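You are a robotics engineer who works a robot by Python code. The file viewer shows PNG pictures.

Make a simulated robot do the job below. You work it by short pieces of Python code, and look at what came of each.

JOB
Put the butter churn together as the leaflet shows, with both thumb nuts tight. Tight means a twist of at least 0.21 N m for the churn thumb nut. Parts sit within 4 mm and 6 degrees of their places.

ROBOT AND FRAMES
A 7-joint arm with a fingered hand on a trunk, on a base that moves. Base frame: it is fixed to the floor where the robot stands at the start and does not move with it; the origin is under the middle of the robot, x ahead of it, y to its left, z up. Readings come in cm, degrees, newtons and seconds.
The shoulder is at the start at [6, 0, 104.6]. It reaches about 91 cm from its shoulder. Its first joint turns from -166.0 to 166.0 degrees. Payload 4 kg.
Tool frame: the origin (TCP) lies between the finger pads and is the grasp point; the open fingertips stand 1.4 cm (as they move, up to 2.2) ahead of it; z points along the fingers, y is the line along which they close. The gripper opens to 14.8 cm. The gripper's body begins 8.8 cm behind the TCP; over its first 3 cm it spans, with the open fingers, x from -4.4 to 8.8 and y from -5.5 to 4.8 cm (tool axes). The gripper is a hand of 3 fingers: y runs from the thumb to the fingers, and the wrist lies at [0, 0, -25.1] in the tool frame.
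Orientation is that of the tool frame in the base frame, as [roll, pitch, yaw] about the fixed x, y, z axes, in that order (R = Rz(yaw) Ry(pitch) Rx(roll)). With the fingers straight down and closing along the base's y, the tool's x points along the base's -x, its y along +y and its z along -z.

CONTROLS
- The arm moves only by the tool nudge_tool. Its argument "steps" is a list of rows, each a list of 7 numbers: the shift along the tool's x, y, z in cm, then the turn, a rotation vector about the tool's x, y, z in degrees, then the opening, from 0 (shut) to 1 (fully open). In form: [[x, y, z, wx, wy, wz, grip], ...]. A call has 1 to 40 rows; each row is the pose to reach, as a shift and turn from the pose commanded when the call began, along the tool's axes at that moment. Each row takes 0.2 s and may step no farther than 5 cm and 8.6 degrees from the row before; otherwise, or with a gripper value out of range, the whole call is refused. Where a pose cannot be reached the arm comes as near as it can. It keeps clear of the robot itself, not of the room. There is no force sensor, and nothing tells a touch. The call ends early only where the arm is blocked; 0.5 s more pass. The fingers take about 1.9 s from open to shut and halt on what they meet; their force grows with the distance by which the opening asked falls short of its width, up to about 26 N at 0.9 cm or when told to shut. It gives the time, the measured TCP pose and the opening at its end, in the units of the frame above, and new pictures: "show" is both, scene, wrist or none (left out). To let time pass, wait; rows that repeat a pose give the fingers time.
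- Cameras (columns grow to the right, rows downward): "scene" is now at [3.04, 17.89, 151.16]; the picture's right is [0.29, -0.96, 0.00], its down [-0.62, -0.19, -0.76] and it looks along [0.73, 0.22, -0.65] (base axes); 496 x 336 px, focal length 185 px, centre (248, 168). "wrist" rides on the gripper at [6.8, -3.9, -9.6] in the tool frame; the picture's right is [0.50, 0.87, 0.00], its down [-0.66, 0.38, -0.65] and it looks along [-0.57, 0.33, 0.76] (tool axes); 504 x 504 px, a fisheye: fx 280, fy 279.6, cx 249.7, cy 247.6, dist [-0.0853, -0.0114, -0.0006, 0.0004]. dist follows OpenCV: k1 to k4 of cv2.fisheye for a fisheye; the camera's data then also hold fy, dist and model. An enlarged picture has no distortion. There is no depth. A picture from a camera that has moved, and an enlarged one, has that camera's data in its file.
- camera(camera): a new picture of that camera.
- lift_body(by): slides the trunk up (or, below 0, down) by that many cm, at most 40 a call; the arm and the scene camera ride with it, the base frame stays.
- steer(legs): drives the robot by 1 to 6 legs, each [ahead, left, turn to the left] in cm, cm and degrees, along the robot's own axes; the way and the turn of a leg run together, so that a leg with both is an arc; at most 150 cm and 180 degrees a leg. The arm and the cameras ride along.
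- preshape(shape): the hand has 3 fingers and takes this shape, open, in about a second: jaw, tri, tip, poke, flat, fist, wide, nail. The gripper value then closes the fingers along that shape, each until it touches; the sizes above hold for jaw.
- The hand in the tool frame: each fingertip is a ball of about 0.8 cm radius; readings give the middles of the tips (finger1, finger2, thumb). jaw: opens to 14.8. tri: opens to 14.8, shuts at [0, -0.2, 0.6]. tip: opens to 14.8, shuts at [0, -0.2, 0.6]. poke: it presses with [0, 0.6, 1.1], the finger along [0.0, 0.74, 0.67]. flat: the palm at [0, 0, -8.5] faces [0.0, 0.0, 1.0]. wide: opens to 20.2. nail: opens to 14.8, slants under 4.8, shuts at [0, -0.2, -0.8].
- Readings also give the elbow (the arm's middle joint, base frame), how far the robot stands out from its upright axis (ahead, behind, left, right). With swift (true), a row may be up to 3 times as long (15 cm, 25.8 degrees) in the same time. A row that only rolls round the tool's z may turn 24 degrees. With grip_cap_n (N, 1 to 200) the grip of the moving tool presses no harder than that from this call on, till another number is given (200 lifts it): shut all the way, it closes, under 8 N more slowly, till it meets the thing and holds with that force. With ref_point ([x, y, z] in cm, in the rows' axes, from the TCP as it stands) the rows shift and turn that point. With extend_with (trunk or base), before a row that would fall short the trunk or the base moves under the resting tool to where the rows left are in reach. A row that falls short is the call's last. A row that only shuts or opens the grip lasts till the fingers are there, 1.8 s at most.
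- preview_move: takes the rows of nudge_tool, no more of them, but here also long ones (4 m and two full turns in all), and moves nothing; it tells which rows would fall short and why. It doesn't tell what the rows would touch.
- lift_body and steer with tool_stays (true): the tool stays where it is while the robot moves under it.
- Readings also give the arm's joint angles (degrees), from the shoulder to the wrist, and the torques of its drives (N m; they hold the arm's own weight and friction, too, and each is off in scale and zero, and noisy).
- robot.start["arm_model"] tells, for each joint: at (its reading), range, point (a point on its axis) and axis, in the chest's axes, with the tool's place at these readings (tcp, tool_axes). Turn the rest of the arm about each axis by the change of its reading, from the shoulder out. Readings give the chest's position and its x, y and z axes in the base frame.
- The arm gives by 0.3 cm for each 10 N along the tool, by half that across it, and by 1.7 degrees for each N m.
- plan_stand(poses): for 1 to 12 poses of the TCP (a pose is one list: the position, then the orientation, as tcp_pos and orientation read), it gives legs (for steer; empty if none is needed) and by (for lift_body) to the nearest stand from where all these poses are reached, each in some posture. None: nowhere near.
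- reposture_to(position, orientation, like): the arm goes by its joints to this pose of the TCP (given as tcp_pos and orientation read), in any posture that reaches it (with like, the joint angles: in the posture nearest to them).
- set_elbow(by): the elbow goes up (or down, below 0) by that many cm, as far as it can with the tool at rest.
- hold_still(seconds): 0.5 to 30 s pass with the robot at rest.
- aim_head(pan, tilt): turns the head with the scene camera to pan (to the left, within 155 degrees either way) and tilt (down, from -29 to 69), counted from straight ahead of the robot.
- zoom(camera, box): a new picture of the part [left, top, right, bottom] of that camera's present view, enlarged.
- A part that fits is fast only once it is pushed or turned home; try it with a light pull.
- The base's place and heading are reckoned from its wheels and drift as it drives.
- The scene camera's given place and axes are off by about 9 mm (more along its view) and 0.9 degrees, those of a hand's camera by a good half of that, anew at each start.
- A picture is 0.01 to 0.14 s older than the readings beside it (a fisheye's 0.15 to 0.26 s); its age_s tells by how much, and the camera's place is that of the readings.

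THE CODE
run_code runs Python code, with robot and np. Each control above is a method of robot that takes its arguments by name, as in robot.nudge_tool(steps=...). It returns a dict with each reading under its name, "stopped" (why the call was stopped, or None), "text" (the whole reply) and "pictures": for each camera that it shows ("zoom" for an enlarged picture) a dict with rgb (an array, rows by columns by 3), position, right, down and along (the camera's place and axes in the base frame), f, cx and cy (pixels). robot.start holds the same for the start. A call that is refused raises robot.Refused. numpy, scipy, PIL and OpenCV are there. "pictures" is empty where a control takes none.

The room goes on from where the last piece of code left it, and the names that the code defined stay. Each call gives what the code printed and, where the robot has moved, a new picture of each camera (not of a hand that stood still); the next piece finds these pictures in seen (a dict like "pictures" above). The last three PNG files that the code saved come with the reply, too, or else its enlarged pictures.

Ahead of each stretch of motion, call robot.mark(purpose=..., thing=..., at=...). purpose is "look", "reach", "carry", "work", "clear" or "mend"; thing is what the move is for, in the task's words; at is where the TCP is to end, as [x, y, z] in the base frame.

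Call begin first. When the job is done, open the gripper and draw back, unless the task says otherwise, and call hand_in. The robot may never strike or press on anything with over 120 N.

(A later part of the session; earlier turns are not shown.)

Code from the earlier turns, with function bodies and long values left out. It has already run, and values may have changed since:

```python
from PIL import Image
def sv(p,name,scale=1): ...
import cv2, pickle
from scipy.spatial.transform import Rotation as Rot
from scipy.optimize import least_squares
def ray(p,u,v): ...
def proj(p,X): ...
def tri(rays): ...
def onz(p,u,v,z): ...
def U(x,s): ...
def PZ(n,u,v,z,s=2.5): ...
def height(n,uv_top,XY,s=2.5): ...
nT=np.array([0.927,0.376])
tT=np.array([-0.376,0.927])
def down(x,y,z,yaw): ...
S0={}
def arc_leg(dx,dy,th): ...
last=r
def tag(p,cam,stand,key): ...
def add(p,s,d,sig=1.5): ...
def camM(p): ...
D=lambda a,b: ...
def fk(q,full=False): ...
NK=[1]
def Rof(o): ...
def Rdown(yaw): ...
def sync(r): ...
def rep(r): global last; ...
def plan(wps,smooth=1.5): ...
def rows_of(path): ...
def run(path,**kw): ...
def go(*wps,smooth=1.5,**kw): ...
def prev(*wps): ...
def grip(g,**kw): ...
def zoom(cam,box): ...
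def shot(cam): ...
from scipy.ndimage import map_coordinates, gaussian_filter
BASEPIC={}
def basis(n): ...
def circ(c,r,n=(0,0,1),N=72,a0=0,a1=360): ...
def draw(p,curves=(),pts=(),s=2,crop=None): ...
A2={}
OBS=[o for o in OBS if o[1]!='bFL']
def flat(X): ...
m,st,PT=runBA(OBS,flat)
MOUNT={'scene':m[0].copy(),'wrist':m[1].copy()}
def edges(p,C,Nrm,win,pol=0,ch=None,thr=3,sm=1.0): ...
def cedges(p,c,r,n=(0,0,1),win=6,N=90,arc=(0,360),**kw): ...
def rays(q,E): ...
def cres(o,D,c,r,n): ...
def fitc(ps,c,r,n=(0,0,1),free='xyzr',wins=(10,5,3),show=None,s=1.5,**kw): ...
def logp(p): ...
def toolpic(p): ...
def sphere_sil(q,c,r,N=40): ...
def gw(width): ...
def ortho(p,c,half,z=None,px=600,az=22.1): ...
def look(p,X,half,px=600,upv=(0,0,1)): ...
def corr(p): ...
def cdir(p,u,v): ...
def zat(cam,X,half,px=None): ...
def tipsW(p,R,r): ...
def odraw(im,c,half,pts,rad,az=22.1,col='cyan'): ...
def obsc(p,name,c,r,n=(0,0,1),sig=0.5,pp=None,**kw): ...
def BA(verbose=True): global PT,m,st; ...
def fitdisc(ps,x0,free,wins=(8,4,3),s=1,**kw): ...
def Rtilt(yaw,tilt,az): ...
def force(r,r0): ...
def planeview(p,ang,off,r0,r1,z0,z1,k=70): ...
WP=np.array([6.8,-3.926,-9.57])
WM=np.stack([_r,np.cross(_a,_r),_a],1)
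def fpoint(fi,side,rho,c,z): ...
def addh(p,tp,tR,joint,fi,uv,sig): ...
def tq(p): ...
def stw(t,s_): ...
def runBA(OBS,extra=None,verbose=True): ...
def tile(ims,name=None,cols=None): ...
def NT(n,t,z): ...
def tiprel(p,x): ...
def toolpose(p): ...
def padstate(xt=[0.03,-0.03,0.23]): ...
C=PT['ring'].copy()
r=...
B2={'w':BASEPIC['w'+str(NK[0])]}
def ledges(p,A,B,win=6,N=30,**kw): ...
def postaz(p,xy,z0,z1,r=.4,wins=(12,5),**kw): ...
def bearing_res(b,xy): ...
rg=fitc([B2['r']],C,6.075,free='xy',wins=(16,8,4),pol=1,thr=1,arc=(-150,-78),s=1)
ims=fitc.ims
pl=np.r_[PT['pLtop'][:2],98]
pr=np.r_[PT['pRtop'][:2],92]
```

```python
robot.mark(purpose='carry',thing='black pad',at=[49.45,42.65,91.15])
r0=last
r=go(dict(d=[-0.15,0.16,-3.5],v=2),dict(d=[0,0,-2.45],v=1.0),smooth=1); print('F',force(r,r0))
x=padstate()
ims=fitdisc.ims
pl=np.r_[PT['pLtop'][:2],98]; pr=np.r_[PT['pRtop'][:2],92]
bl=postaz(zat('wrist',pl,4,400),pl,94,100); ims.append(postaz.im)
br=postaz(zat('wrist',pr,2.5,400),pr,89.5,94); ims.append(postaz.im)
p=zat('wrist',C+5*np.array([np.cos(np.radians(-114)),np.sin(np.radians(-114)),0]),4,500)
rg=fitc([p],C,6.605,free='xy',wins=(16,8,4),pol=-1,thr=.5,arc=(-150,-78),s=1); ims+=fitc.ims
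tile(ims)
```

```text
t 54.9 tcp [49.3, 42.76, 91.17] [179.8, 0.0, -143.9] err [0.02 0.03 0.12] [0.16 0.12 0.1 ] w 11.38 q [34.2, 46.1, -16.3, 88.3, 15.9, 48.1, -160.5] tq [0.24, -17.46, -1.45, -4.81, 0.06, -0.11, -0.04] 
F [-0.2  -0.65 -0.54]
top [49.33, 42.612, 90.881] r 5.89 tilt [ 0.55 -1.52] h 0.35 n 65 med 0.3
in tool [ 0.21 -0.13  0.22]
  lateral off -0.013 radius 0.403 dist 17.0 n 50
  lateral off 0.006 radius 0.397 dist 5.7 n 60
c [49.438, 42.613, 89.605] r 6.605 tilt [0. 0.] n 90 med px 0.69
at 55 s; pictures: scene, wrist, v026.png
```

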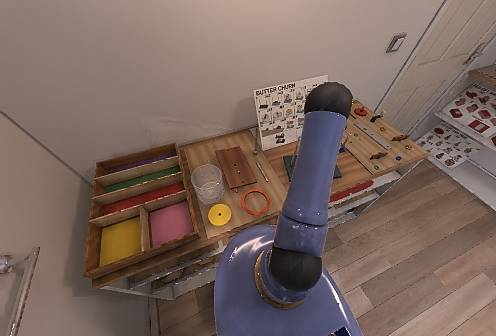

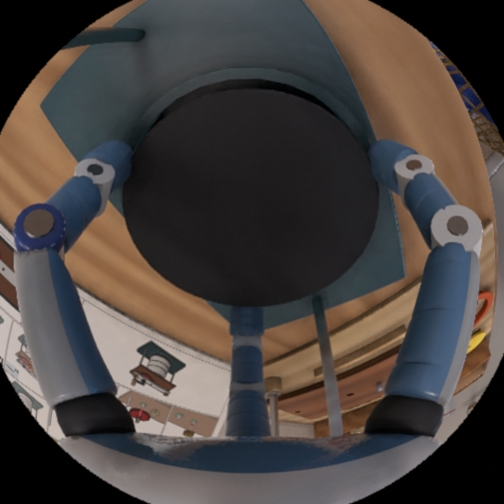

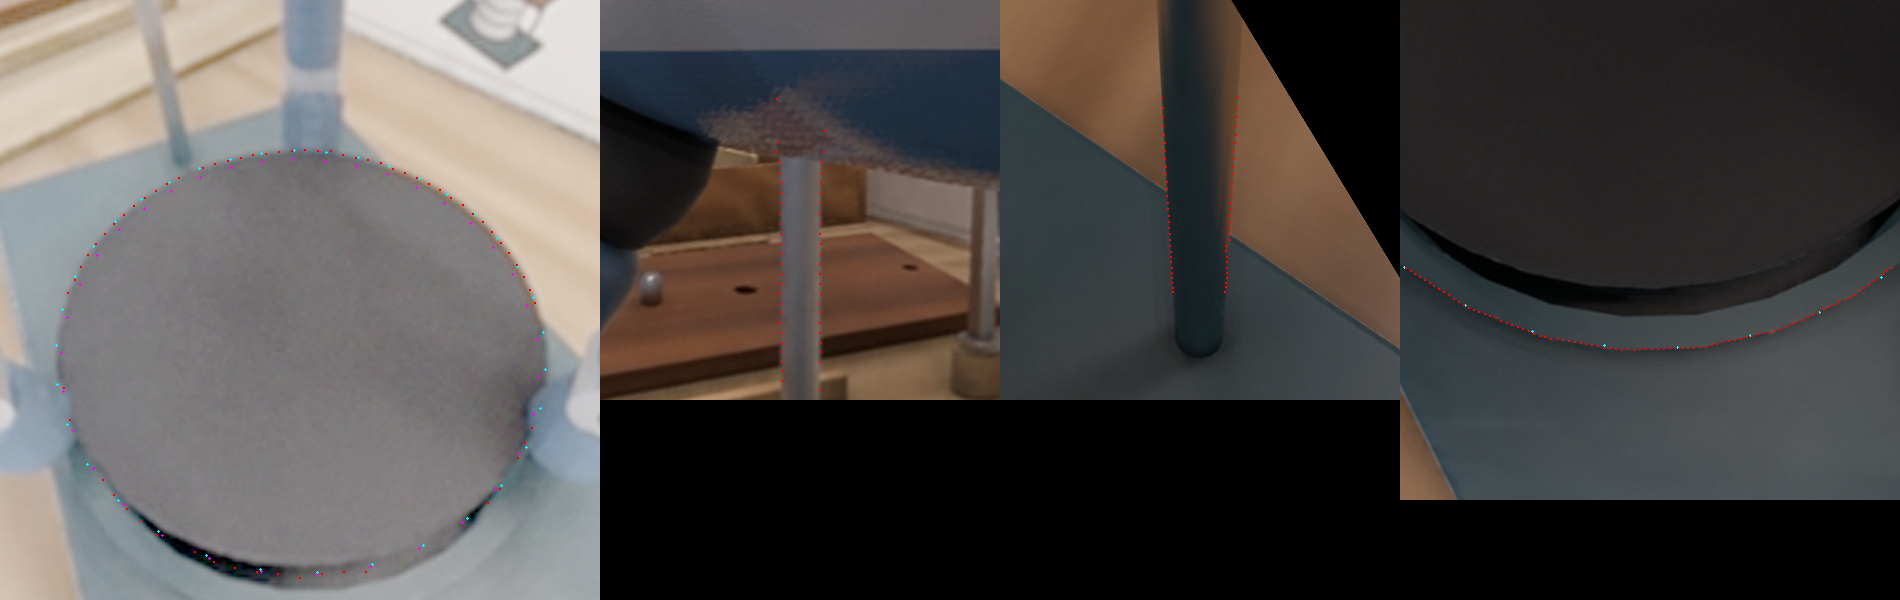

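```python
p=zat('wrist',x[:3],7.5,600); tp,R=toolpose(p); c=tp+R.apply([0.05,-0.05,0.25]); print(c)
x=fitc([logp(p)],c,5.89,(0.016,-0.008,1),free='xy',pol=1,wins=(8,4),arc=(-15,150))
d=np.array([49.43,42.6])-(x[:2]+c[:2])/2; print(d)
r=go(dict(d=[d[0],d[1],-0.08],T=1),dict(T=1),smooth=.5); print('F',force(r,r0))
robot.mark(purpose='clear',thing='black pad',at=[49.4,42.6,95])
r=grip(0.9)
r=go(dict(d=[0,0,4],v=2),smooth=1)
p=zat('wrist',[C[0],C[1],89],7.5,700); tile([draw(p,[circ([C[0],C[1],88.42],5.89),circ(C,6.075)],s=1)])
```

```text
[49.41 42.77 90.85]
c [49.396, 42.786, 90.85] r 5.89 tilt [ 0.92 -0.46] n 88 med px 0.24
[ 0.03 -0.18]
t 55.7 tcp [49.21, 42.53, 91.14] [179.8, 0.0, -143.9] err [-0.1  -0.02  0.17] [0.16 0.12 0.1 ] w 11.26 q [34.5, 46.3, -16.3, 88.1, 15.9, 48.1, -160.7] tq [0.15, -17.51, -1.66, -5.08, -0.03, -0.01, -0.03] 
F [ 0.22 -0.55 -1.4 ]
t 57.1 tcp [49.22, 42.52, 91.12] [179.9, 0.0, -143.9] err [-0.09 -0.03  0.15] [0.08 0.06 0.1 ] w 13.3 q [34.5, 46.3, -16.3, 88.0, 15.9, 48.0, -160.7] tq [0.12, -16.88, -1.54, -4.94, 0.0, 0.01, -0.02] 
tips [[6.54, 3.75, 0.63], [-6.32, 3.71, 0.58], [-0.02, -7.53, 0.54]]
t 58.3 tcp [49.3, 42.71, 95.08] [179.9, 0.0, -143.9] err [-0.01  0.16  0.11] [0.08 0.06 0.1 ] w 13.32 q [34.0, 42.3, -16.8, 87.4, 14.3, 52.5, -159.5] tq [-0.22, -16.68, -1.41, -5.05, 0.02, -0.07, 0.01]
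at 58 s; pictures: scene, wrist, v027.png
```

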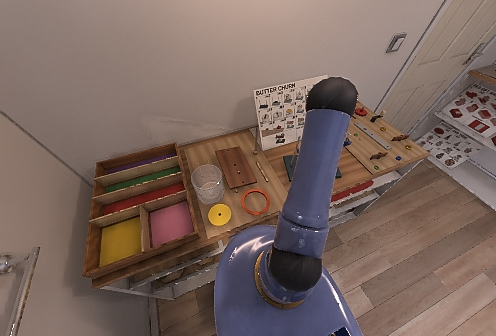

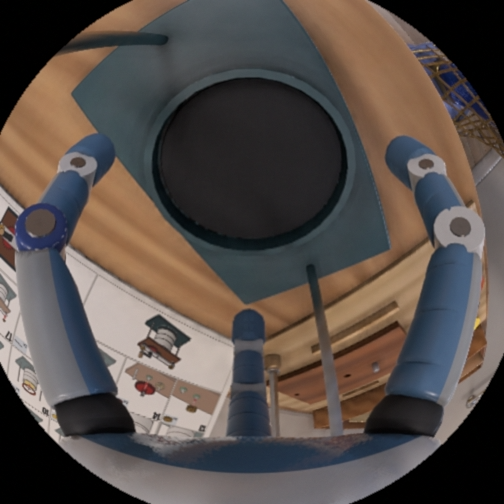

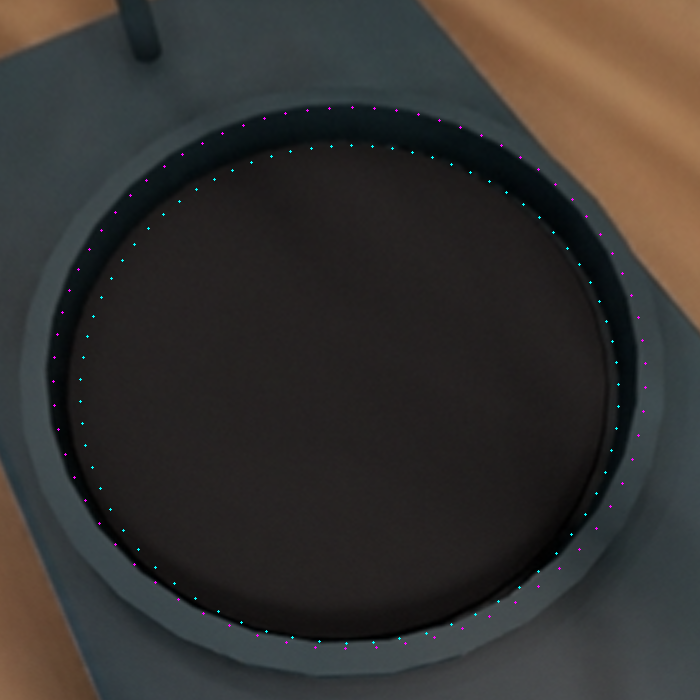

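```python
B3={'r':p}
rg=obsc(p,'ring',C,6.075,pol=1,thr=1,wins=(16,8,4),free='xy',sig=1)
x=fitc([logp(p)],[rg[0],rg[1],88.42],5.89,free='xyz',wins=(10,5,3),pol=-1,thr=.5,arc=(-20,150))
_edges0=edges
def edges(p,C_,Nrm,win,pol=0,ch=None,thr=3,sm=1.0):
    if pol!='ridge': return _edges0(p,C_,Nrm,win,pol,ch,thr,sm)
    img=gaussian_filter(p['rgb'].astype(float)@np.array(ch,float),sm); img=img-gaussian_filter(img,6); s=np.arange(-win,win+.01,.25)
    Q=C_[:,None,:]+s[None,:,None]*Nrm[:,None,:]; g=gaussian_filter(map_coordinates(img,[Q[...,1],Q[...,0]],order=1,mode='nearest'),(0,2)); i=g.argmax(1); H,W=img.shape
    return C_+s[i][:,None]*Nrm,(i>0)&(i<len(s)-1)&(g.max(1)>thr)&(C_[:,0]>2)&(C_[:,0]<W-3)&(C_[:,1]>2)&(C_[:,1]<H-3)
J=PT['boss']; print(J)
jr=fitc([A2['wj'],A2['sj']],[J[0],J[1],99.1],5.95,free='xyzr',wins=(8,4,3),pol='ridge',ch=(1,-1,0),thr=3,s=1); ims=fitc.ims
jt=fitc([A2['wj'],A2['sj']],[jr[0],jr[1],100.1],5.95,free='zr',wins=(6,4,3),pol=-1,thr=2,s=1); ims+=fitc.ims
robot.mark(purpose='reach',thing='jar',at=[jr[0],jr[1],104])
r=go(dict(p=[49.35,42.6,111.5],g=0.95),dict(p=[46,56,113.5]),dict(p=[36,84,110],R=Rdown(-160),g=1),dict(p=[jr[0],jr[1],104],R=Rdown(-165),v=3),smooth=2.5)
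B3['j']=zat('wrist',[jr[0],jr[1],98],7.5,700)
jr2=fitc([B3['j']],jr[:3],jr[3],free='xy',wins=(12,6,3),pol='ridge',ch=(1,-1,0),thr=3,s=1)
tile(ims[2:]+fitc.ims)
```

```text
c [49.341, 42.746, 89.605] r 6.075 tilt [0. 0.] n 90 med px 0.23
c [49.226, 42.478, 88.84] r 5.89 tilt [0. 0.] n 83 med px 0.36
[33.78 89.75 89.23]
c [33.77, 89.735, 99.413] r 5.928 tilt [0. 0.] n 101 med px 0.26
c [33.77, 89.735, 100.115] r 5.898 tilt [0. 0.] n 169 med px 0.26
t 63.0 tcp [33.8, 89.69, 103.9] [179.9, 0.0, -164.9] err [ 0.03 -0.04 -0.1 ] [0.1  0.03 0.1 ] w 14.71 q [-20.5, 18.0, -4.6, 108.9, 1.8, 53.1, -68.1] tq [0.36, -11.97, 0.16, -5.05, 0.06, -0.05, -0.04] 
c [33.812, 89.646, 99.413] r 5.928 tilt [0. 0.] n 15 med px 0.24
at 63 s; pictures: scene, wrist, v028.png
```

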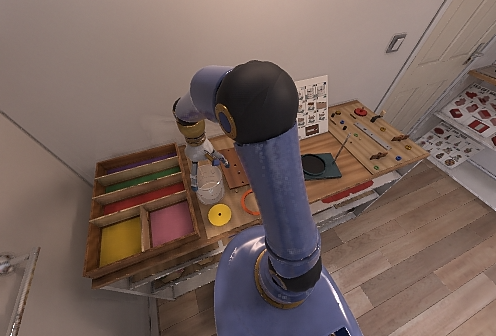

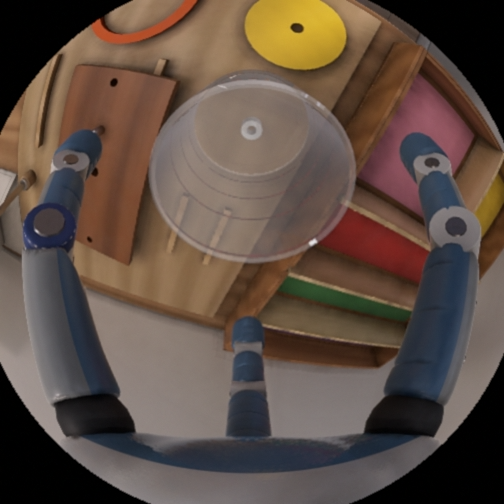

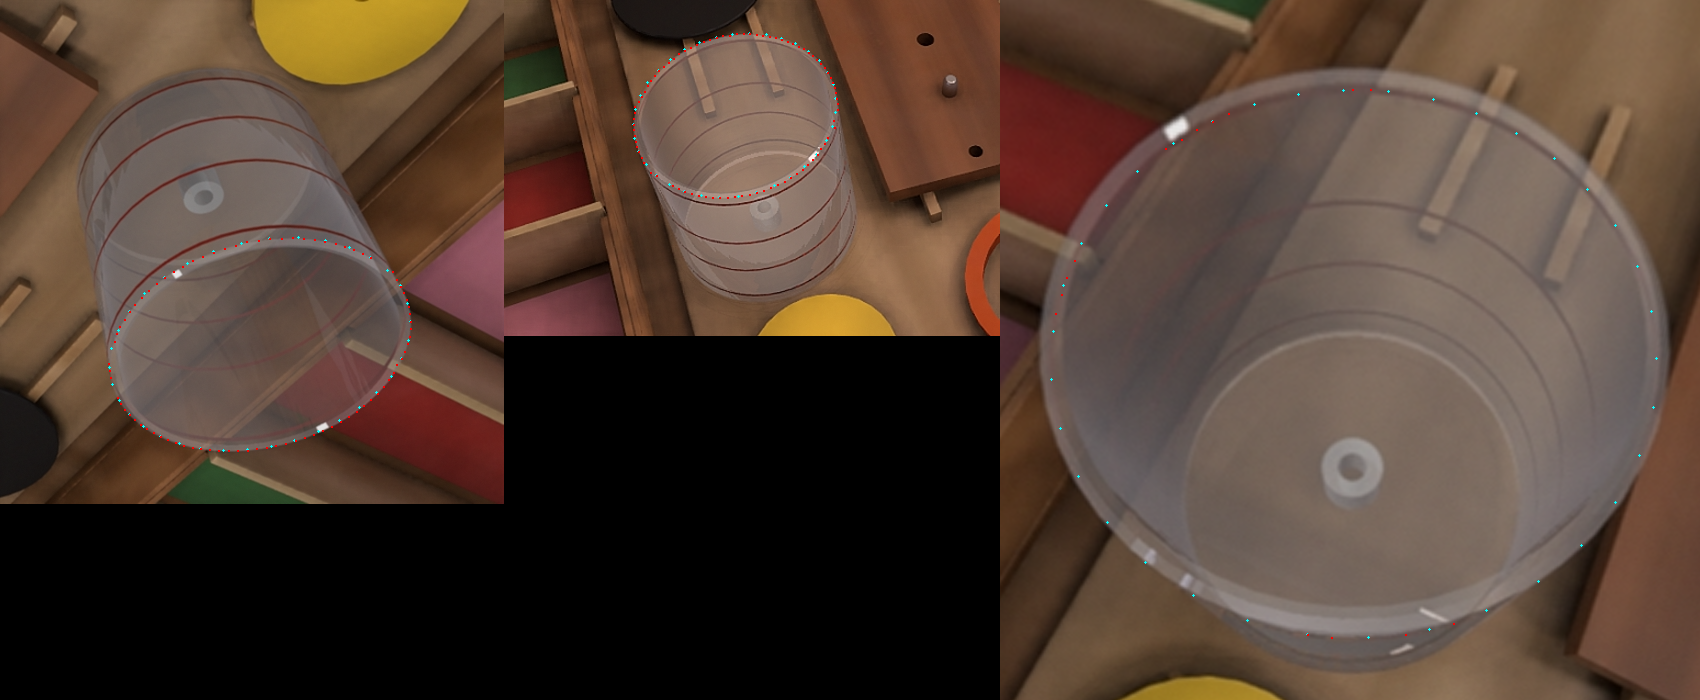

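```python
ps=zat('scene',[C[0],C[1],89],7.5,600)
rs=fitc([ps],C,6.075,free='xy',wins=(10,5,3),pol=1,thr=1,s=1)
ims=[draw(ps,[circ([rs[0],rs[1],88.42],5.89)],s=1)]
pl_=dict(B3['r']); pl_['rgb']=np.clip(B3['r']['rgb'].astype(float)*3,0,255).astype(np.uint8); ims.append(draw(pl_,[circ([rg[0],rg[1],88.42],5.89)],s=.86))
ims[0]=Image.fromarray(np.clip(np.array(ims[0]).astype(float)*2,0,255).astype(np.uint8))
jt2=fitc([B3['j']],jt[:3],5.9,free='xyz',wins=(12,6,3),pol=-1,thr=2,s=1)
pb=zat('wrist',J,1.5,400); b=obsc(pb,'boss',J,.93,pol=-1,thr=1,wins=(30,12,5),s=1,sig=2); ims+=fitc.ims
bi=fitc([pb],b[:3],.44,free='xyr',pol=1,thr=1,wins=(12,5),s=1)
nl=np.cross(PT['lidD']-PT['lidA'],PT['lidA']-PT['lidB']); nl/=nl[2]; print(np.degrees(nl[:2]))
for k,r_,n_ in [('lid1',.51,nl),('lid2',.51,nl),('yel',.6,(0,0,1))]:
    pp=zat('wrist',PT[k],1.3,300); obsc(pp,k,PT[k],r_,n_,pol=1,thr=1,wins=(30,12,5),s=1,sig=2); ims+=fitc.ims
tile(ims,cols=3)
```

```text
c [49.459, 42.488, 89.605] r 6.075 tilt [0. 0.] n 78 med px 0.48
c [33.795, 89.639, 100.127] r 5.9 tilt [0. 0.] n 84 med px 0.36
c [33.818, 89.707, 89.228] r 0.952 tilt [0. 0.] n 90 med px 0.23
c [33.818, 89.707, 89.228] r 0.45 tilt [0. 0.] n 90 med px 0.01
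[ 2.41 -6.38]
c [38.598, 75.901, 89.015] r 0.497 tilt [ 2.41 -6.38] n 90 med px 0.28
c [58.071, 83.881, 89.001] r 0.483 tilt [ 2.41 -6.38] n 90 med px 0.35
c [23.398, 84.739, 88.216] r 0.622 tilt [0. 0.] n 90 med px 0.02
at 63 s; pictures: v029.png
```

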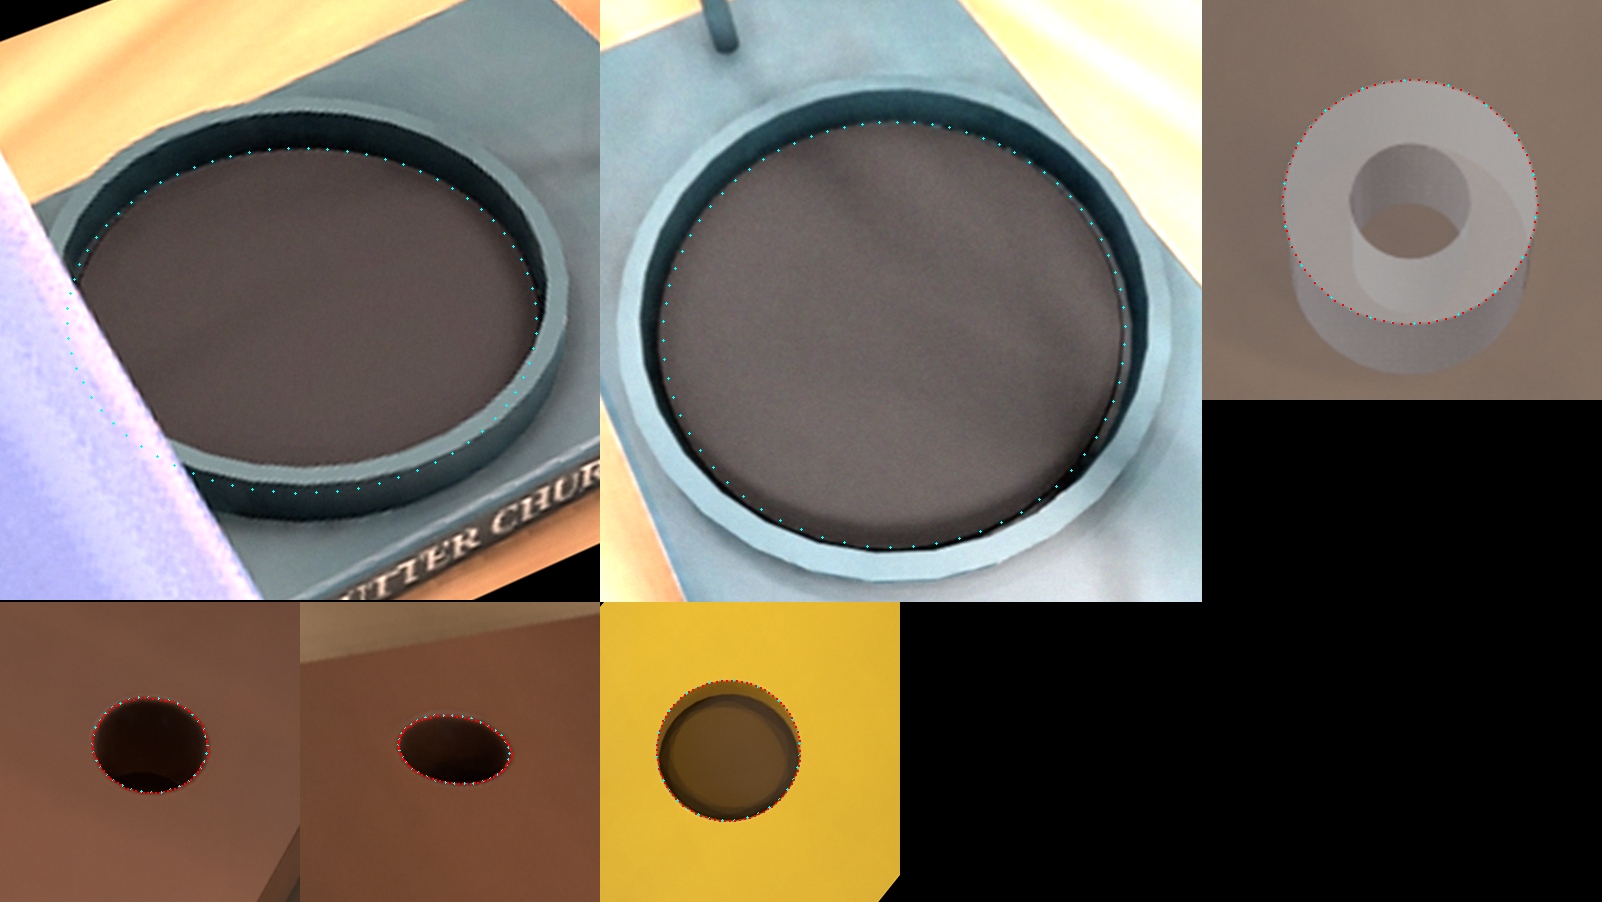

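```python
BA(False); print(WP+WM@MOUNT['wrist'][:3],MOUNT['wrist'])
jt2=fitc([B3['j']],jt2[:3],5.9,free='xyz',wins=(6,3),pol=-1,thr=2,s=1)
tp,R=toolpose(B3['j']); d=jt2[:3]+[0,0,-1.2]-tp; print(tp,d)
robot.mark(purpose='reach',thing='jar',at=(tp+d).round(1).tolist())
r0=go(dict(d=d*[1,1,.4],g=0.92,v=2),dict(d=d*[0,0,.6],g=0.88,v=1.5),smooth=1)
r=grip(0.0,grip_cap_n=12); print('F',force(r,r0))
robot.mark(purpose='carry',thing='jar',at=(tp+d+[0,0,2]).round(1).tolist())
r=go(dict(d=[0,0,2],v=.8),smooth=1); print('F',force(r,r0),r['fingertips'])
def jarstate(zt=-1.2):
    L=last; X=np.array(L['tcp_pos'])+Rof(L['orientation']).apply([0,0,zt]); p=zat('wrist',X,7.2,600); tp,R=toolpose(p); c=tp+R.apply([0,0,zt])
    x=fitc([p],c,5.9,free='xyzab',pol=-1,thr=2,wins=(12,8,5,3),s=1); ims=fitc.ims; print('rim in tool',R.inv().apply(x[:3]-tp))
    X=x[:3]-10.88*np.array([x[4],x[5],1]); pb=zat('wrist',X,1.6,400); b=fitc([pb],X,.952,free='xy',pol=-1,thr=1,wins=(30,12,5),s=1); print('boss in tool',R.inv().apply(b[:3]-tp))
    jarstate.ims=ims+fitc.ims; return x,b
x,b=jarstate(); tile(jarstate.ims)
```

```text
[ 6.25 -3.7  -9.67] [-0.08  0.52  0.31 -0.01  0.34 -0.43]
c [33.789, 89.642, 100.121] r 5.9 tilt [0. 0.] n 84 med px 0.4
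[ 33.98  89.62 103.99] [-0.19  0.02 -5.07]
t 64.4 tcp [33.79, 89.81, 98.7] [179.9, 0.1, -164.9] err [ 0.21  0.06 -0.23] [ 0.12 -0.07  0.1 ] w 12.93 q [-20.0, 23.0, -3.8, 112.0, 2.2, 44.9, -68.2] tq [-0.08, -12.78, -0.28, -4.56, -0.03, 0.0, 0.02] 
t 65.7 tcp [33.72, 89.92, 98.98] [179.9, 0.1, -164.9] err [0.14 0.17 0.05] [ 0.12 -0.07  0.1 ] w 11.22 q [-20.1, 23.0, -3.8, 112.0, 2.2, 45.0, -68.2] tq [0.36, -12.25, -1.06, -4.92, -0.36, -0.11, 0.05] 
tips [[5.51, 3.12, 0.56], [-5.36, 3.04, 0.64], [-0.03, -6.5, 0.6]]
F [-1.5   1.01  0.46]
t 67.0 tcp [33.9, 89.85, 100.92] [179.9, 0.1, -164.9] err [ 0.32  0.1  -0.01] [ 0.12 -0.07  0.1 ] w 11.07 q [-20.0, 20.7, -3.8, 111.0, 1.9, 48.2, -68.0] tq [0.05, -14.28, -0.2, -6.9, 0.03, 0.01, -0.01] 
F [-0.1  -0.39 -5.99] [[5.51, 3.12, 0.56], [-5.46, 2.99, 0.61], [0.03, -6.62, 0.63]]
c [33.906, 89.523, 102.123] r 5.9 tilt [-0.19 -0.49] n 77 med px 0.23
rim in tool [ 0.08 -0.24 -1.17]
c [33.956, 89.64, 91.243] r 0.952 tilt [0. 0.] n 90 med px 0.25
boss in tool [ 0.03 -0.17  9.71]
at 67 s; pictures: scene, wrist, v030.png
```

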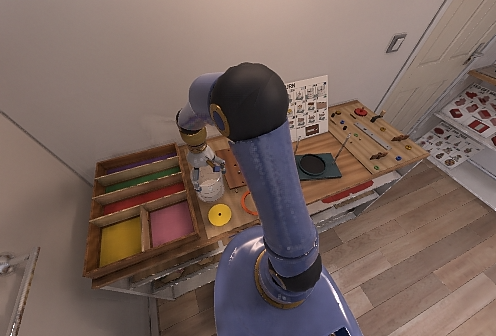

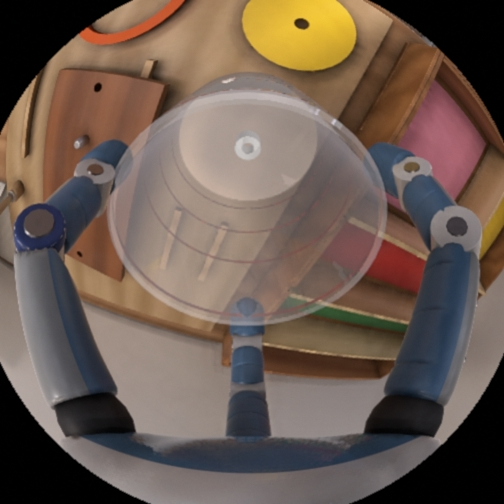

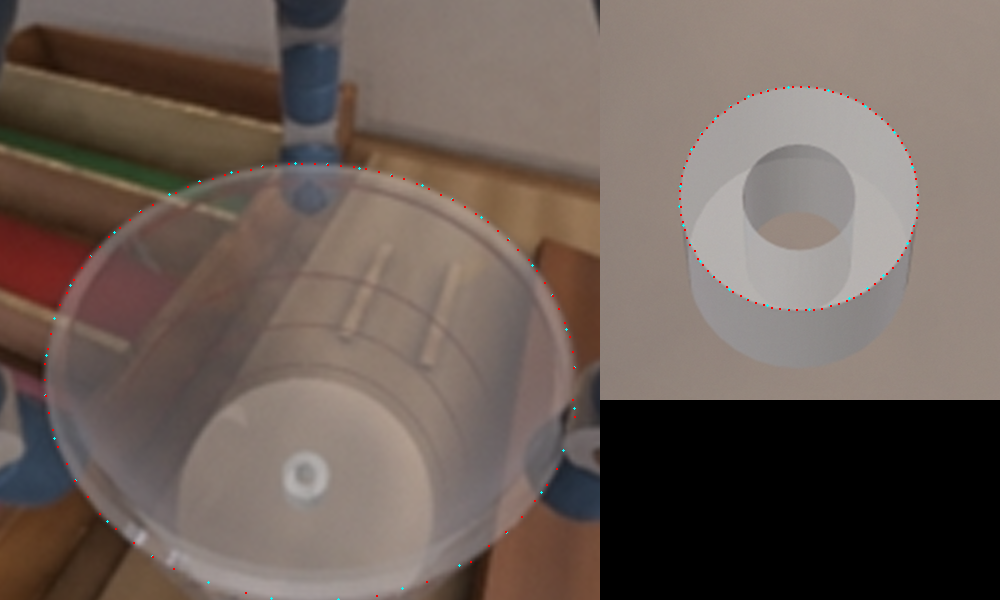

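```python
C=PT['ring'].copy(); print(C)
Rj=Rdown(-204); tgt=np.r_[C[:2],89.6+12.08+2.0]-Rj.apply([0.03,-0.17,0])
wps=[dict(p=[35,88,110],v=3),dict(p=[40,74,121.5],R=Rdown(-178)),dict(p=[47,54,124.5],R=Rdown(-198)),dict(p=[tgt[0],tgt[1],123.5],R=Rj),dict(p=tgt,v=3)]
prev(*wps)
robot.mark(purpose='carry',thing='jar',at=tgt.round(1).tolist())
r=go(*wps,smooth=3); print(r['fingertips'])
x,b=jarstate()
ims=jarstate.ims
def churnfix(zr=(89.5,96),show=True):
    pl=np.r_[PT['pLtop'][:2],np.mean(zr)]; pr=np.r_[PT['pRtop'][:2],np.mean(zr)]
    bl=postaz(zat('wrist',pl,3,400),pl,*zr); i1=postaz.im
    br=postaz(zat('wrist',pr,3,400),pr,*zr); i2=postaz.im
    half=(PT['pLtop']-PT['pRtop'])[:2]/2
    s=least_squares(lambda c:[bearing_res(bl,c+half),bearing_res(br,c-half)],C[:2]); print('centre from posts',s.x.round(3)); churnfix.ims=[i1,i2]; return s.x
cp=churnfix((89.5,95)); ims+=churnfix.ims
p=zat('wrist',C,7.5,700); rg=fitc([p],[*cp,C[2]],6.605,free='xy',wins=(8,4),pol=-1,thr=.5,arc=(120,250),s=1); ims+=fitc.ims
tile(ims,cols=3)
```

```text
[49.33 42.64 89.75]
every row is in reach
fingertips at the last pose, as now bent (base frame): [[45.7, 47.8, 103.1], [55.6, 43.3, 103.1], [46.7, 36.8, 103.1]]
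t 72.7 tcp [49.56, 42.87, 103.57] [179.8, -0.1, 156.2] err [ 0.13  0.09 -0.11] [0.22 0.01 0.2 ] w 11.08 q [28.5, 36.7, -25.3, 82.5, 16.7, 64.5, -100.8] tq [-0.34, -19.39, -2.75, -7.6, -0.08, 0.08, 0.03] 
[[5.38, 3.23, 0.63], [-5.41, 3.08, 0.62], [0.02, -6.61, 0.81]]
c [49.531, 42.728, 104.618] r 5.9 tilt [-1.18  1.91] n 53 med px 0.55
rim in tool [ 0.02 -0.09 -0.93]
c [49.587, 42.67, 93.738] r 0.952 tilt [0. 0.] n 90 med px 0.98
boss in tool [-0.07 -0.18  9.95]
  lateral off -0.038 radius 0.367 dist 12.6 n 27
  lateral off -0.041 radius 0.371 dist 12.6 n 25
centre from posts [49.36 42.55]
c [49.41, 42.559, 89.746] r 6.605 tilt [0. 0.] n 89 med px 0.41
at 73 s; pictures: scene, wrist, v031.png
```

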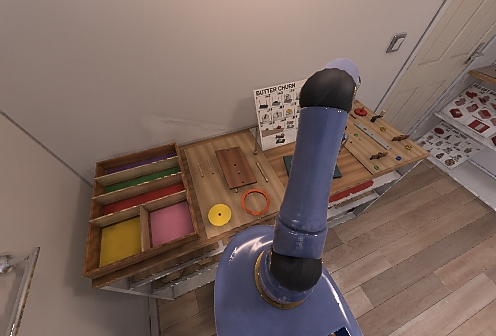

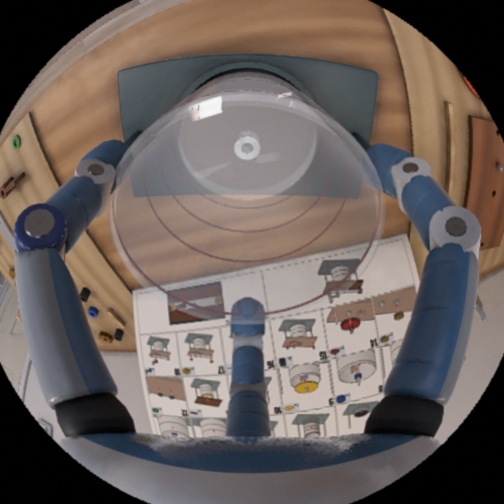

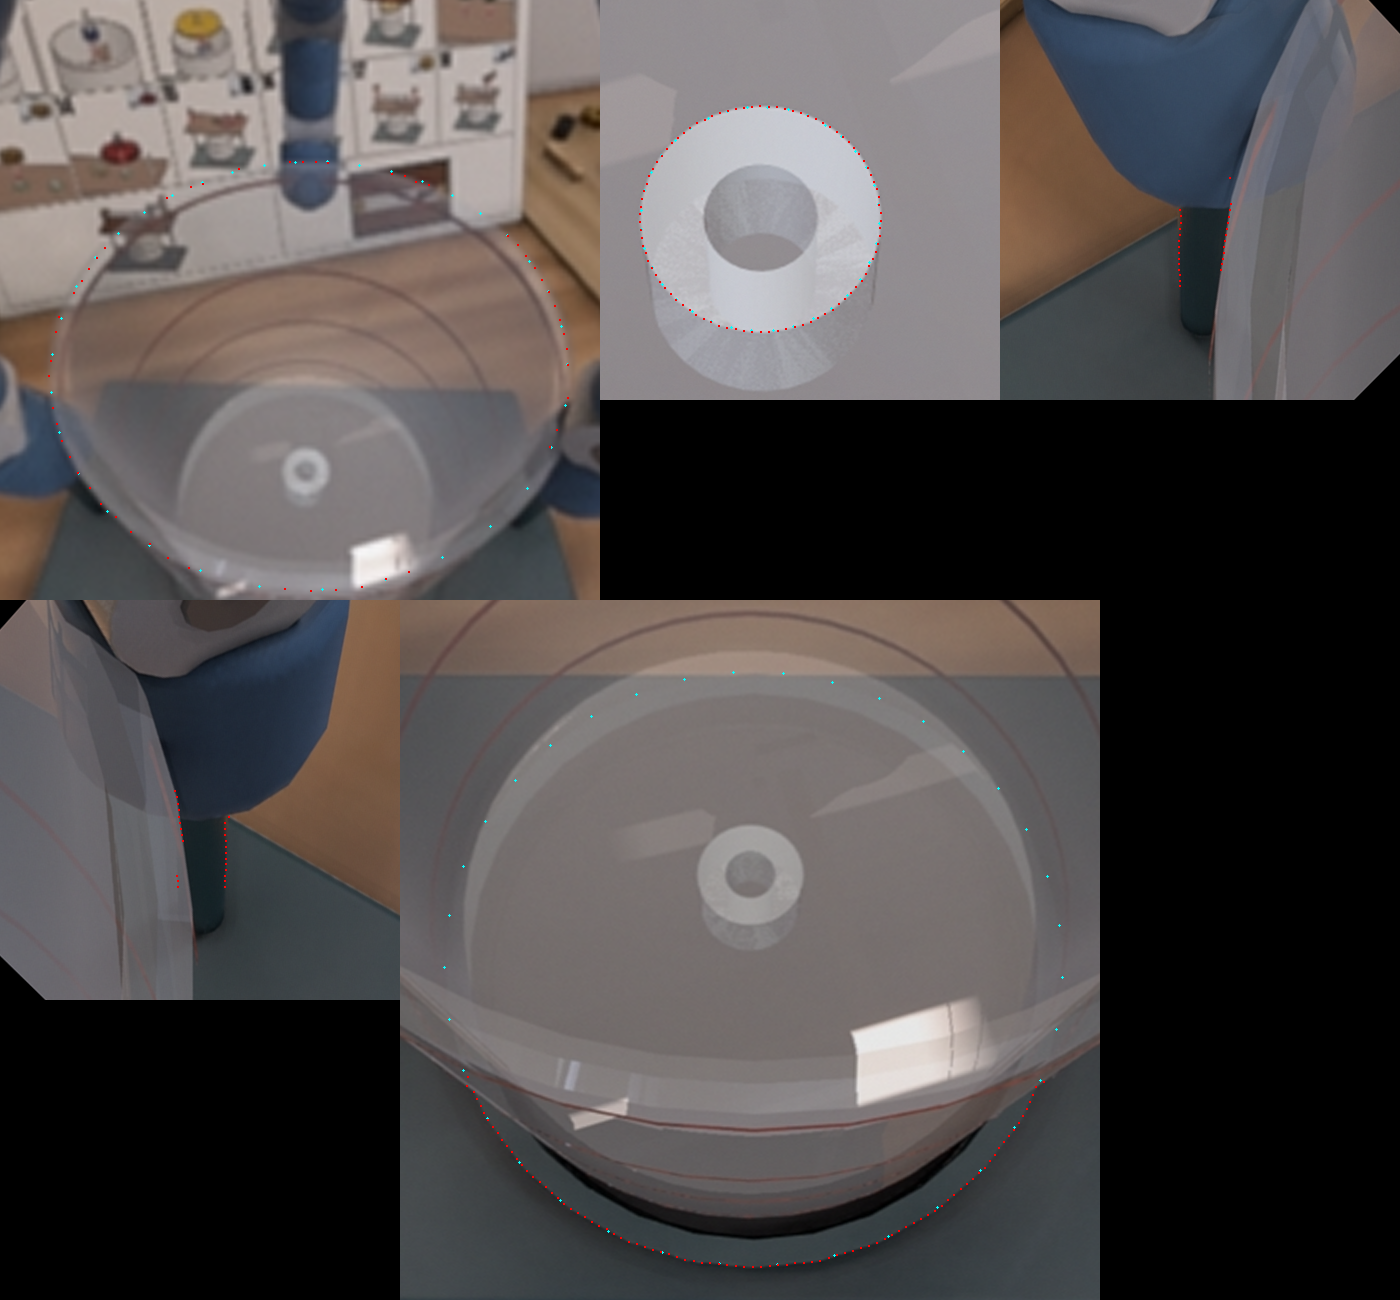

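```python
OBS[:]=[o for o in OBS if not(o[1]=='ring' and o[0] is B3['r'])]; BA(False); C=PT['ring'].copy(); print(C)
pb=zat('wrist',b[:3],1.6,500); b=fitc([pb],b[:3],.952,free='xyz',pol=-1,thr=1,wins=(8,4)); tp,R=toolpose(pb); print('boss in tool',R.inv().apply(b[:3]-tp))
rg=fitc([p],[*rg[:2],C[2]],6.605,free='xy',wins=(8,4),pol=-1,thr=.5,arc=(130,240),s=1)
rg2=fitc([p],rg[:3],6.075,free='xy',wins=(6,4),pol=1,thr=.5,arc=(145,225),s=1)
d=(rg[:2]+rg2[:2])/2-b[:2]; zb=b[2]-2.39; print(d,zb)
robot.mark(purpose='carry',thing='jar',at=[49.4,42.6,100.5])
r0=last
r=go(dict(d=[d[0],d[1],-(zb-90.1)],v=1),dict(d=[0,0,-1.2],v=.5),smooth=1); print('F',force(r,r0))
pb=zat('wrist',[*rg[:2],91.3],1.6,500); b=fitc([pb],[*rg[:2],91.3],.952,free='xyz',pol=-1,thr=1,wins=(30,12,6,4),s=1); ims=fitc.ims; tp,R=toolpose(pb); print('boss in tool',R.inv().apply(b[:3]-tp))
p=zat('wrist',C,7.5,700); rg=fitc([p],rg[:3],6.605,free='xy',wins=(8,4),pol=-1,thr=.5,arc=(130,240),s=1); tile(ims+fitc.ims)
```

```text
[49.42 42.59 89.64]
c [49.532, 42.661, 93.893] r 0.952 tilt [0. 0.] n 90 med px 0.24
boss in tool [-0.03 -0.21  9.8 ]
c [49.411, 42.555, 89.644] r 6.605 tilt [0. 0.] n 90 med px 0.42
c [49.416, 42.554, 89.644] r 6.075 tilt [0. 0.] n 90 med px 0.25
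[-0.12 -0.11] 91.50327269930342
t 74.1 tcp [49.41, 42.75, 101.13] [179.8, -0.1, 156.2] err [0.1  0.07 0.05] [0.22 0.01 0.2 ] w 11.09 q [27.8, 38.7, -26.5, 84.4, 18.8, 61.4, -102.5] tq [0.06, -19.27, -2.72, -7.26, -0.08, 0.03, -0.02] 
F [-0.03  0.19  0.77]
c [49.412, 42.554, 91.334] r 0.952 tilt [0. 0.] n 90 med px 0.23
boss in tool [ 0.   -0.25  9.81]
c [49.404, 42.526, 89.644] r 6.605 tilt [0. 0.] n 90 med px 0.41
at 74 s; pictures: scene, wrist, v032.png
```

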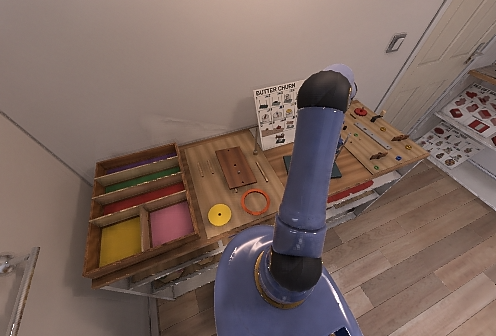

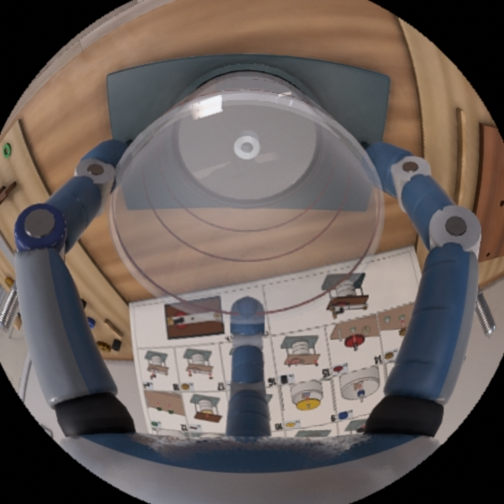

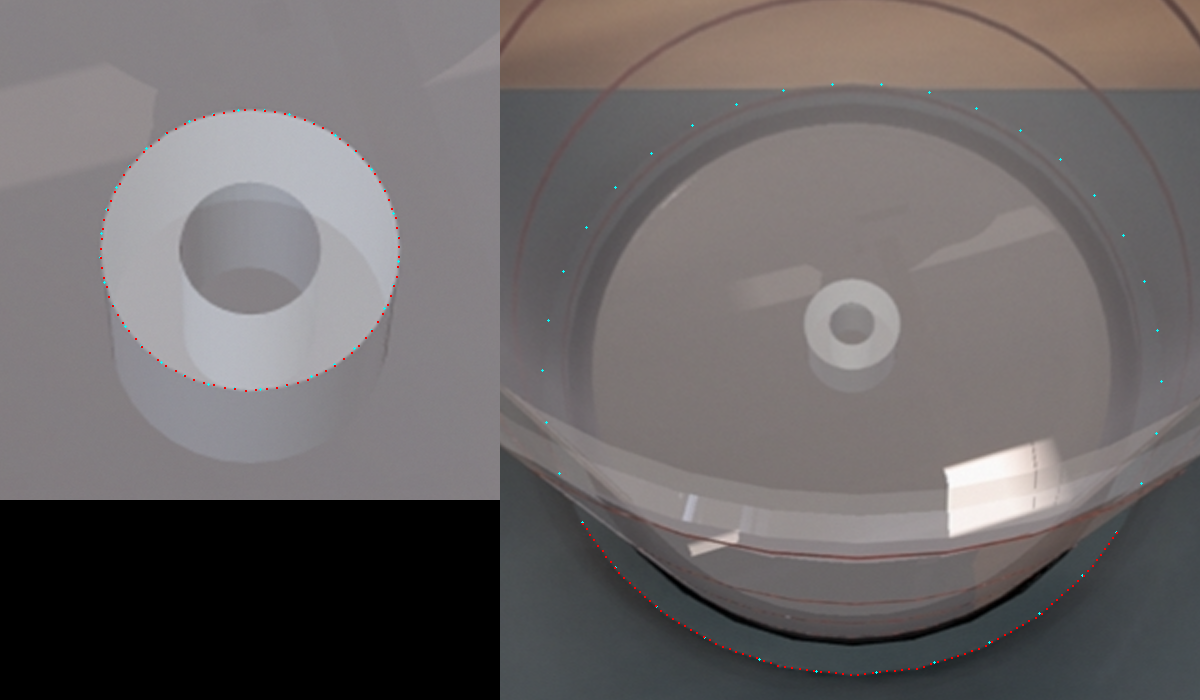

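```python
r=go(dict(d=[0,0,-0.65],v=.35),smooth=.5); Fz=force(r,r0); print('F',Fz)
if Fz[2]<3: r=go(dict(d=[0,0,-0.2],v=.3),smooth=.3); print('F',force(r,r0))
robot.mark(purpose='clear',thing='jar',at=[49.4,42.6,111.5])
r=grip(0.9)
r=go(dict(p=[49.35,42.6,111.5],v=3),smooth=1.5)
pb=zat('wrist',[*rg[:2],90.8],1.6,500); b=fitc([pb],[*rg[:2],90.8],.952,free='xyz',pol=-1,thr=1,wins=(30,12,6,4),s=1); ims=fitc.ims
p=zat('wrist',[*rg[:2],99],9,700); jt3=fitc([p],[*b[:2],101.7],5.9,free='xyz',pol=-1,thr=2,wins=(12,8,5,3),s=1); ims+=fitc.ims
B4={'pb':pb,'p':p}
SH=PT['shtop'].copy(); print(SH)
B4['sh']=zat('scene',[SH[0],SH[1],96],10,700); ims.append(B4['sh'])
tile(ims)
tile([zat('scene',[SH[0],SH[1],z],2.5,450) for z in (88,102.5)]+[zat('wrist',[SH[0],SH[1],z],2.5,450) for z in (88,102.5)])
```

```text
t 74.8 tcp [49.4, 42.71, 100.61] [179.8, -0.1, 156.2] err [0.09 0.03 0.18] [0.22 0.01 0.2 ] w 11.09 q [27.9, 39.2, -26.3, 84.7, 19.0, 60.7, -102.6] tq [0.2, -17.76, -2.33, -6.57, 0.03, -0.17, 0.0] 
F [-0.88  0.34  4.17]
t 76.2 tcp [49.34, 42.64, 100.48] [179.8, -0.1, 156.2] err [ 0.03 -0.04  0.05] [0.22 0.01 0.2 ] w 13.22 q [27.9, 39.1, -26.3, 84.9, 18.9, 60.5, -102.7] tq [0.08, -15.74, -2.21, -5.46, -0.02, 0.03, 0.0] 
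tips [[6.47, 3.66, 0.59], [-6.41, 3.67, 0.64], [-0.07, -7.52, 0.62]]
t 77.9 tcp [49.43, 42.44, 111.64] [179.8, -0.1, 156.2] err [ 0.08 -0.16  0.14] [0.22 0.01 0.2 ] w 13.23 q [28.5, 33.2, -27.3, 74.1, 15.2, 76.3, -99.7] tq [0.27, -14.58, -1.71, -5.93, 0.01, 0.03, -0.02] 
c [49.434, 42.489, 90.735] r 0.952 tilt [0. 0.] n 90 med px 0.25
c [49.391, 42.468, 101.432] r 5.9 tilt [0. 0.] n 79 med px 0.61
[ 57.72  69.91 104.27]
at 78 s; pictures: scene, wrist, v033.png, v034.png
```

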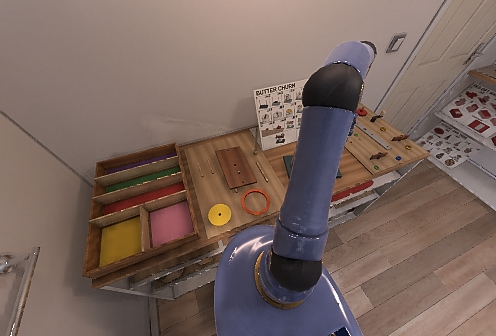

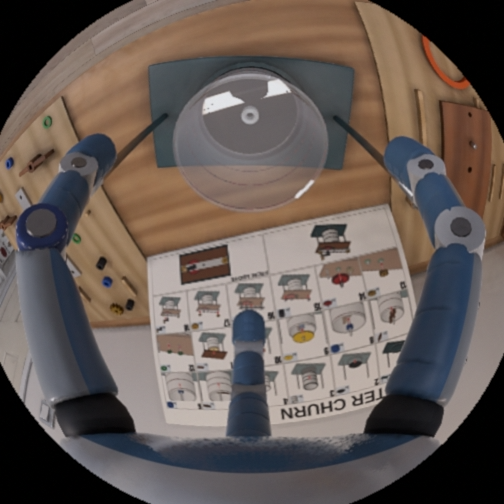

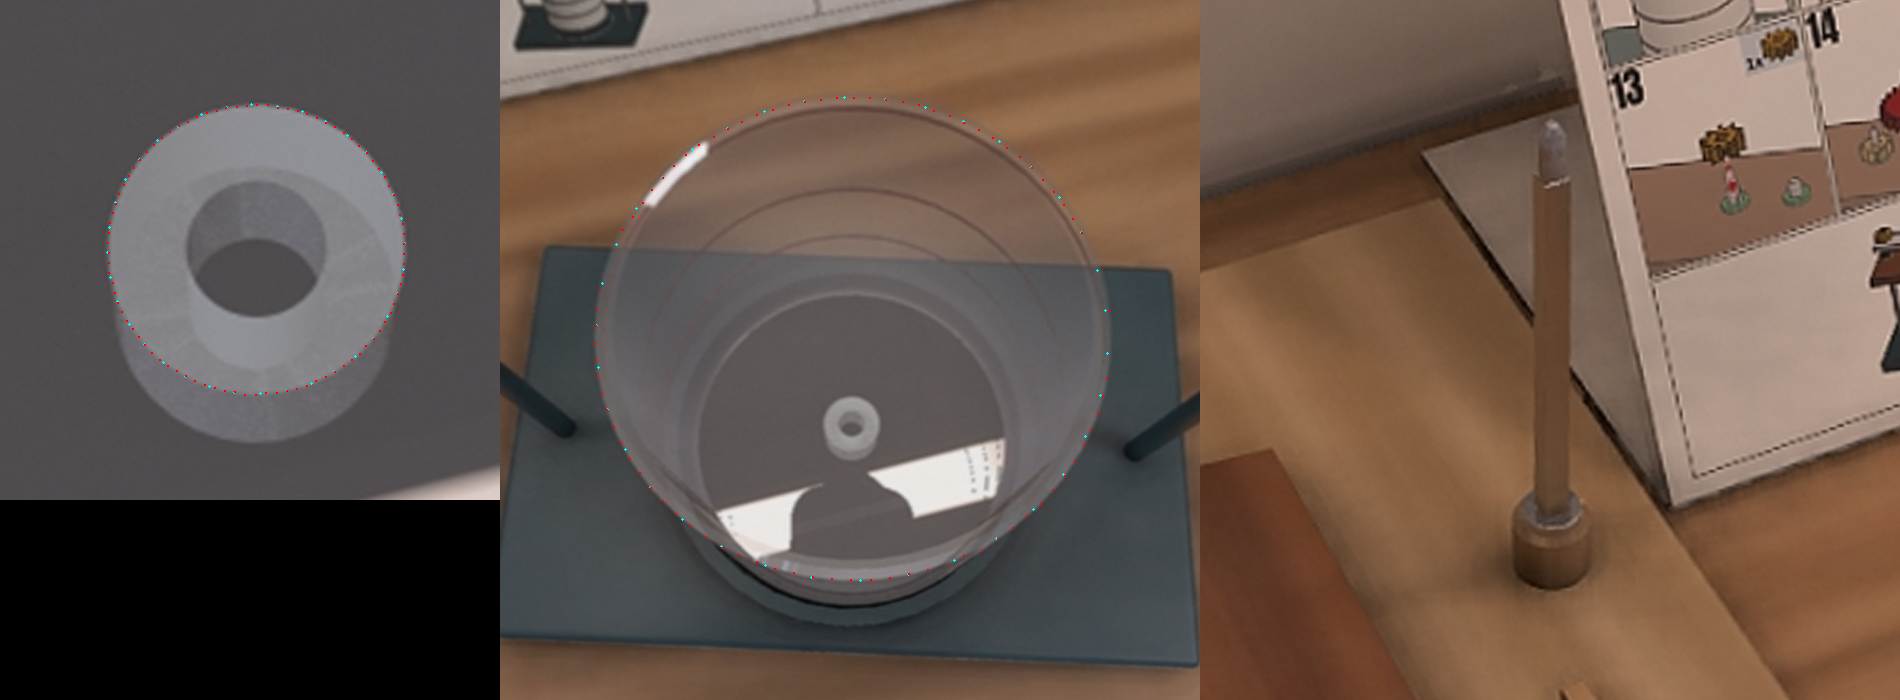

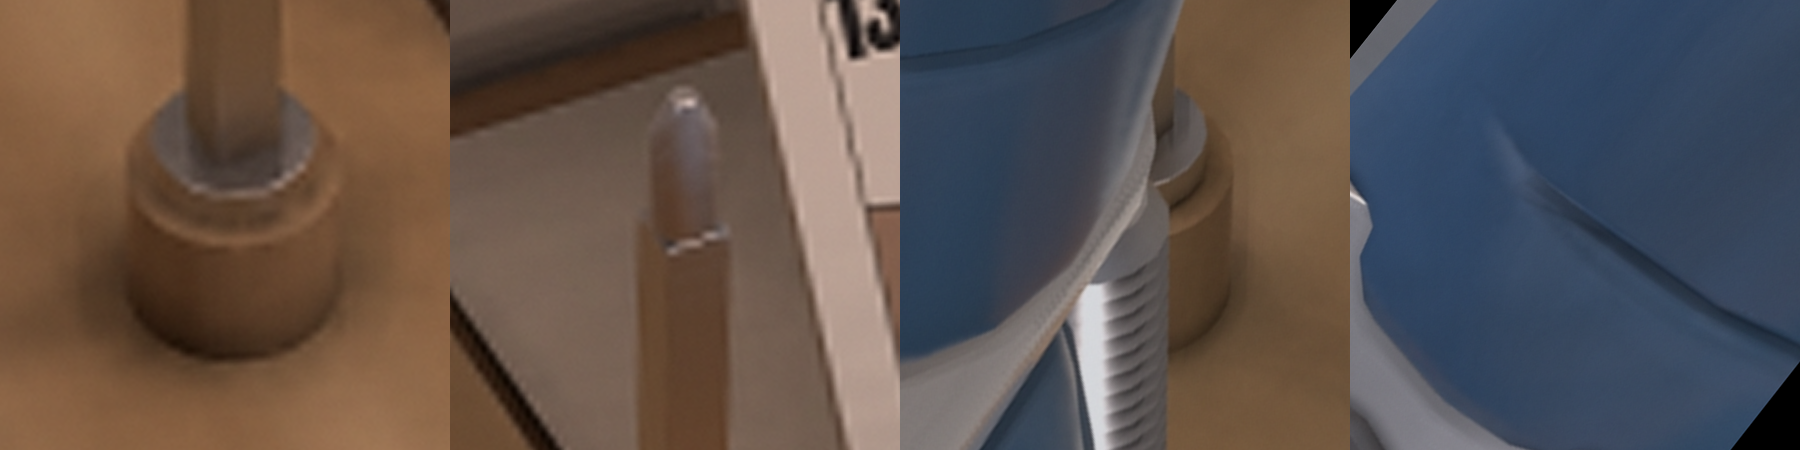

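```python
wv=BASEPIC['w'+str(NK[0])]
TL,e=tri([ray(corr(S0['leaf']),41,31),ray(corr(A2['sr']),0,0)][:1]+[ray(corr(BASEPIC['s'+str(NK[0])]),253.5,90.5)]); print(TL,e,TL[:2]@nT,TL[:2]@tT)
BL=PT['leafBL'];BR=PT['leafBR']; print(BL,BL[:2]@nT,BL[:2]@tT,BR[:2]@tT)
ex=BR-BL; ey=TL-BL
def leafview(p,u0,u1,v0,v1,k=40):
    W_=int((u1-u0)*np.linalg.norm(ex)*k);H_=int((v1-v0)*np.linalg.norm(ey)*k)
    X=BL+np.linspace(u0,u1,W_)[None,:,None]*ex+np.linspace(v1,v0,H_)[:,None,None]*ey; uv=proj(corr(p),X.reshape(-1,3)).reshape(H_,W_,2).astype(np.float32)
    return Image.fromarray(cv2.remap(p['rgb'],uv[...,0],uv[...,1],cv2.INTER_CUBIC))
ims=[]
for (u0,u1,v0,v1) in [(.15,.42,.0,.24),(.6,.9,.0,.24),(.0,.34,.2,.44),(.64,1,.2,.44),(.0,.34,.42,.66),(.64,1,.62,.88)]:
    X=BL+(u0+u1)/2*ex+(v0+v1)/2*ey; ims.append(leafview(zat('wrist',X,8),u0,u1,v0,v1,55))
tile(ims,cols=2)
```

```text
[ 73.7   71.5  112.89] [0.024617376723743027, 0.02461737672373685] 95.20955493873657 38.571176819693
[60.07 66.   86.71] 80.50564529617512 38.598850364300276 -3.5014304255937194
at 78 s; pictures: v035.png
```

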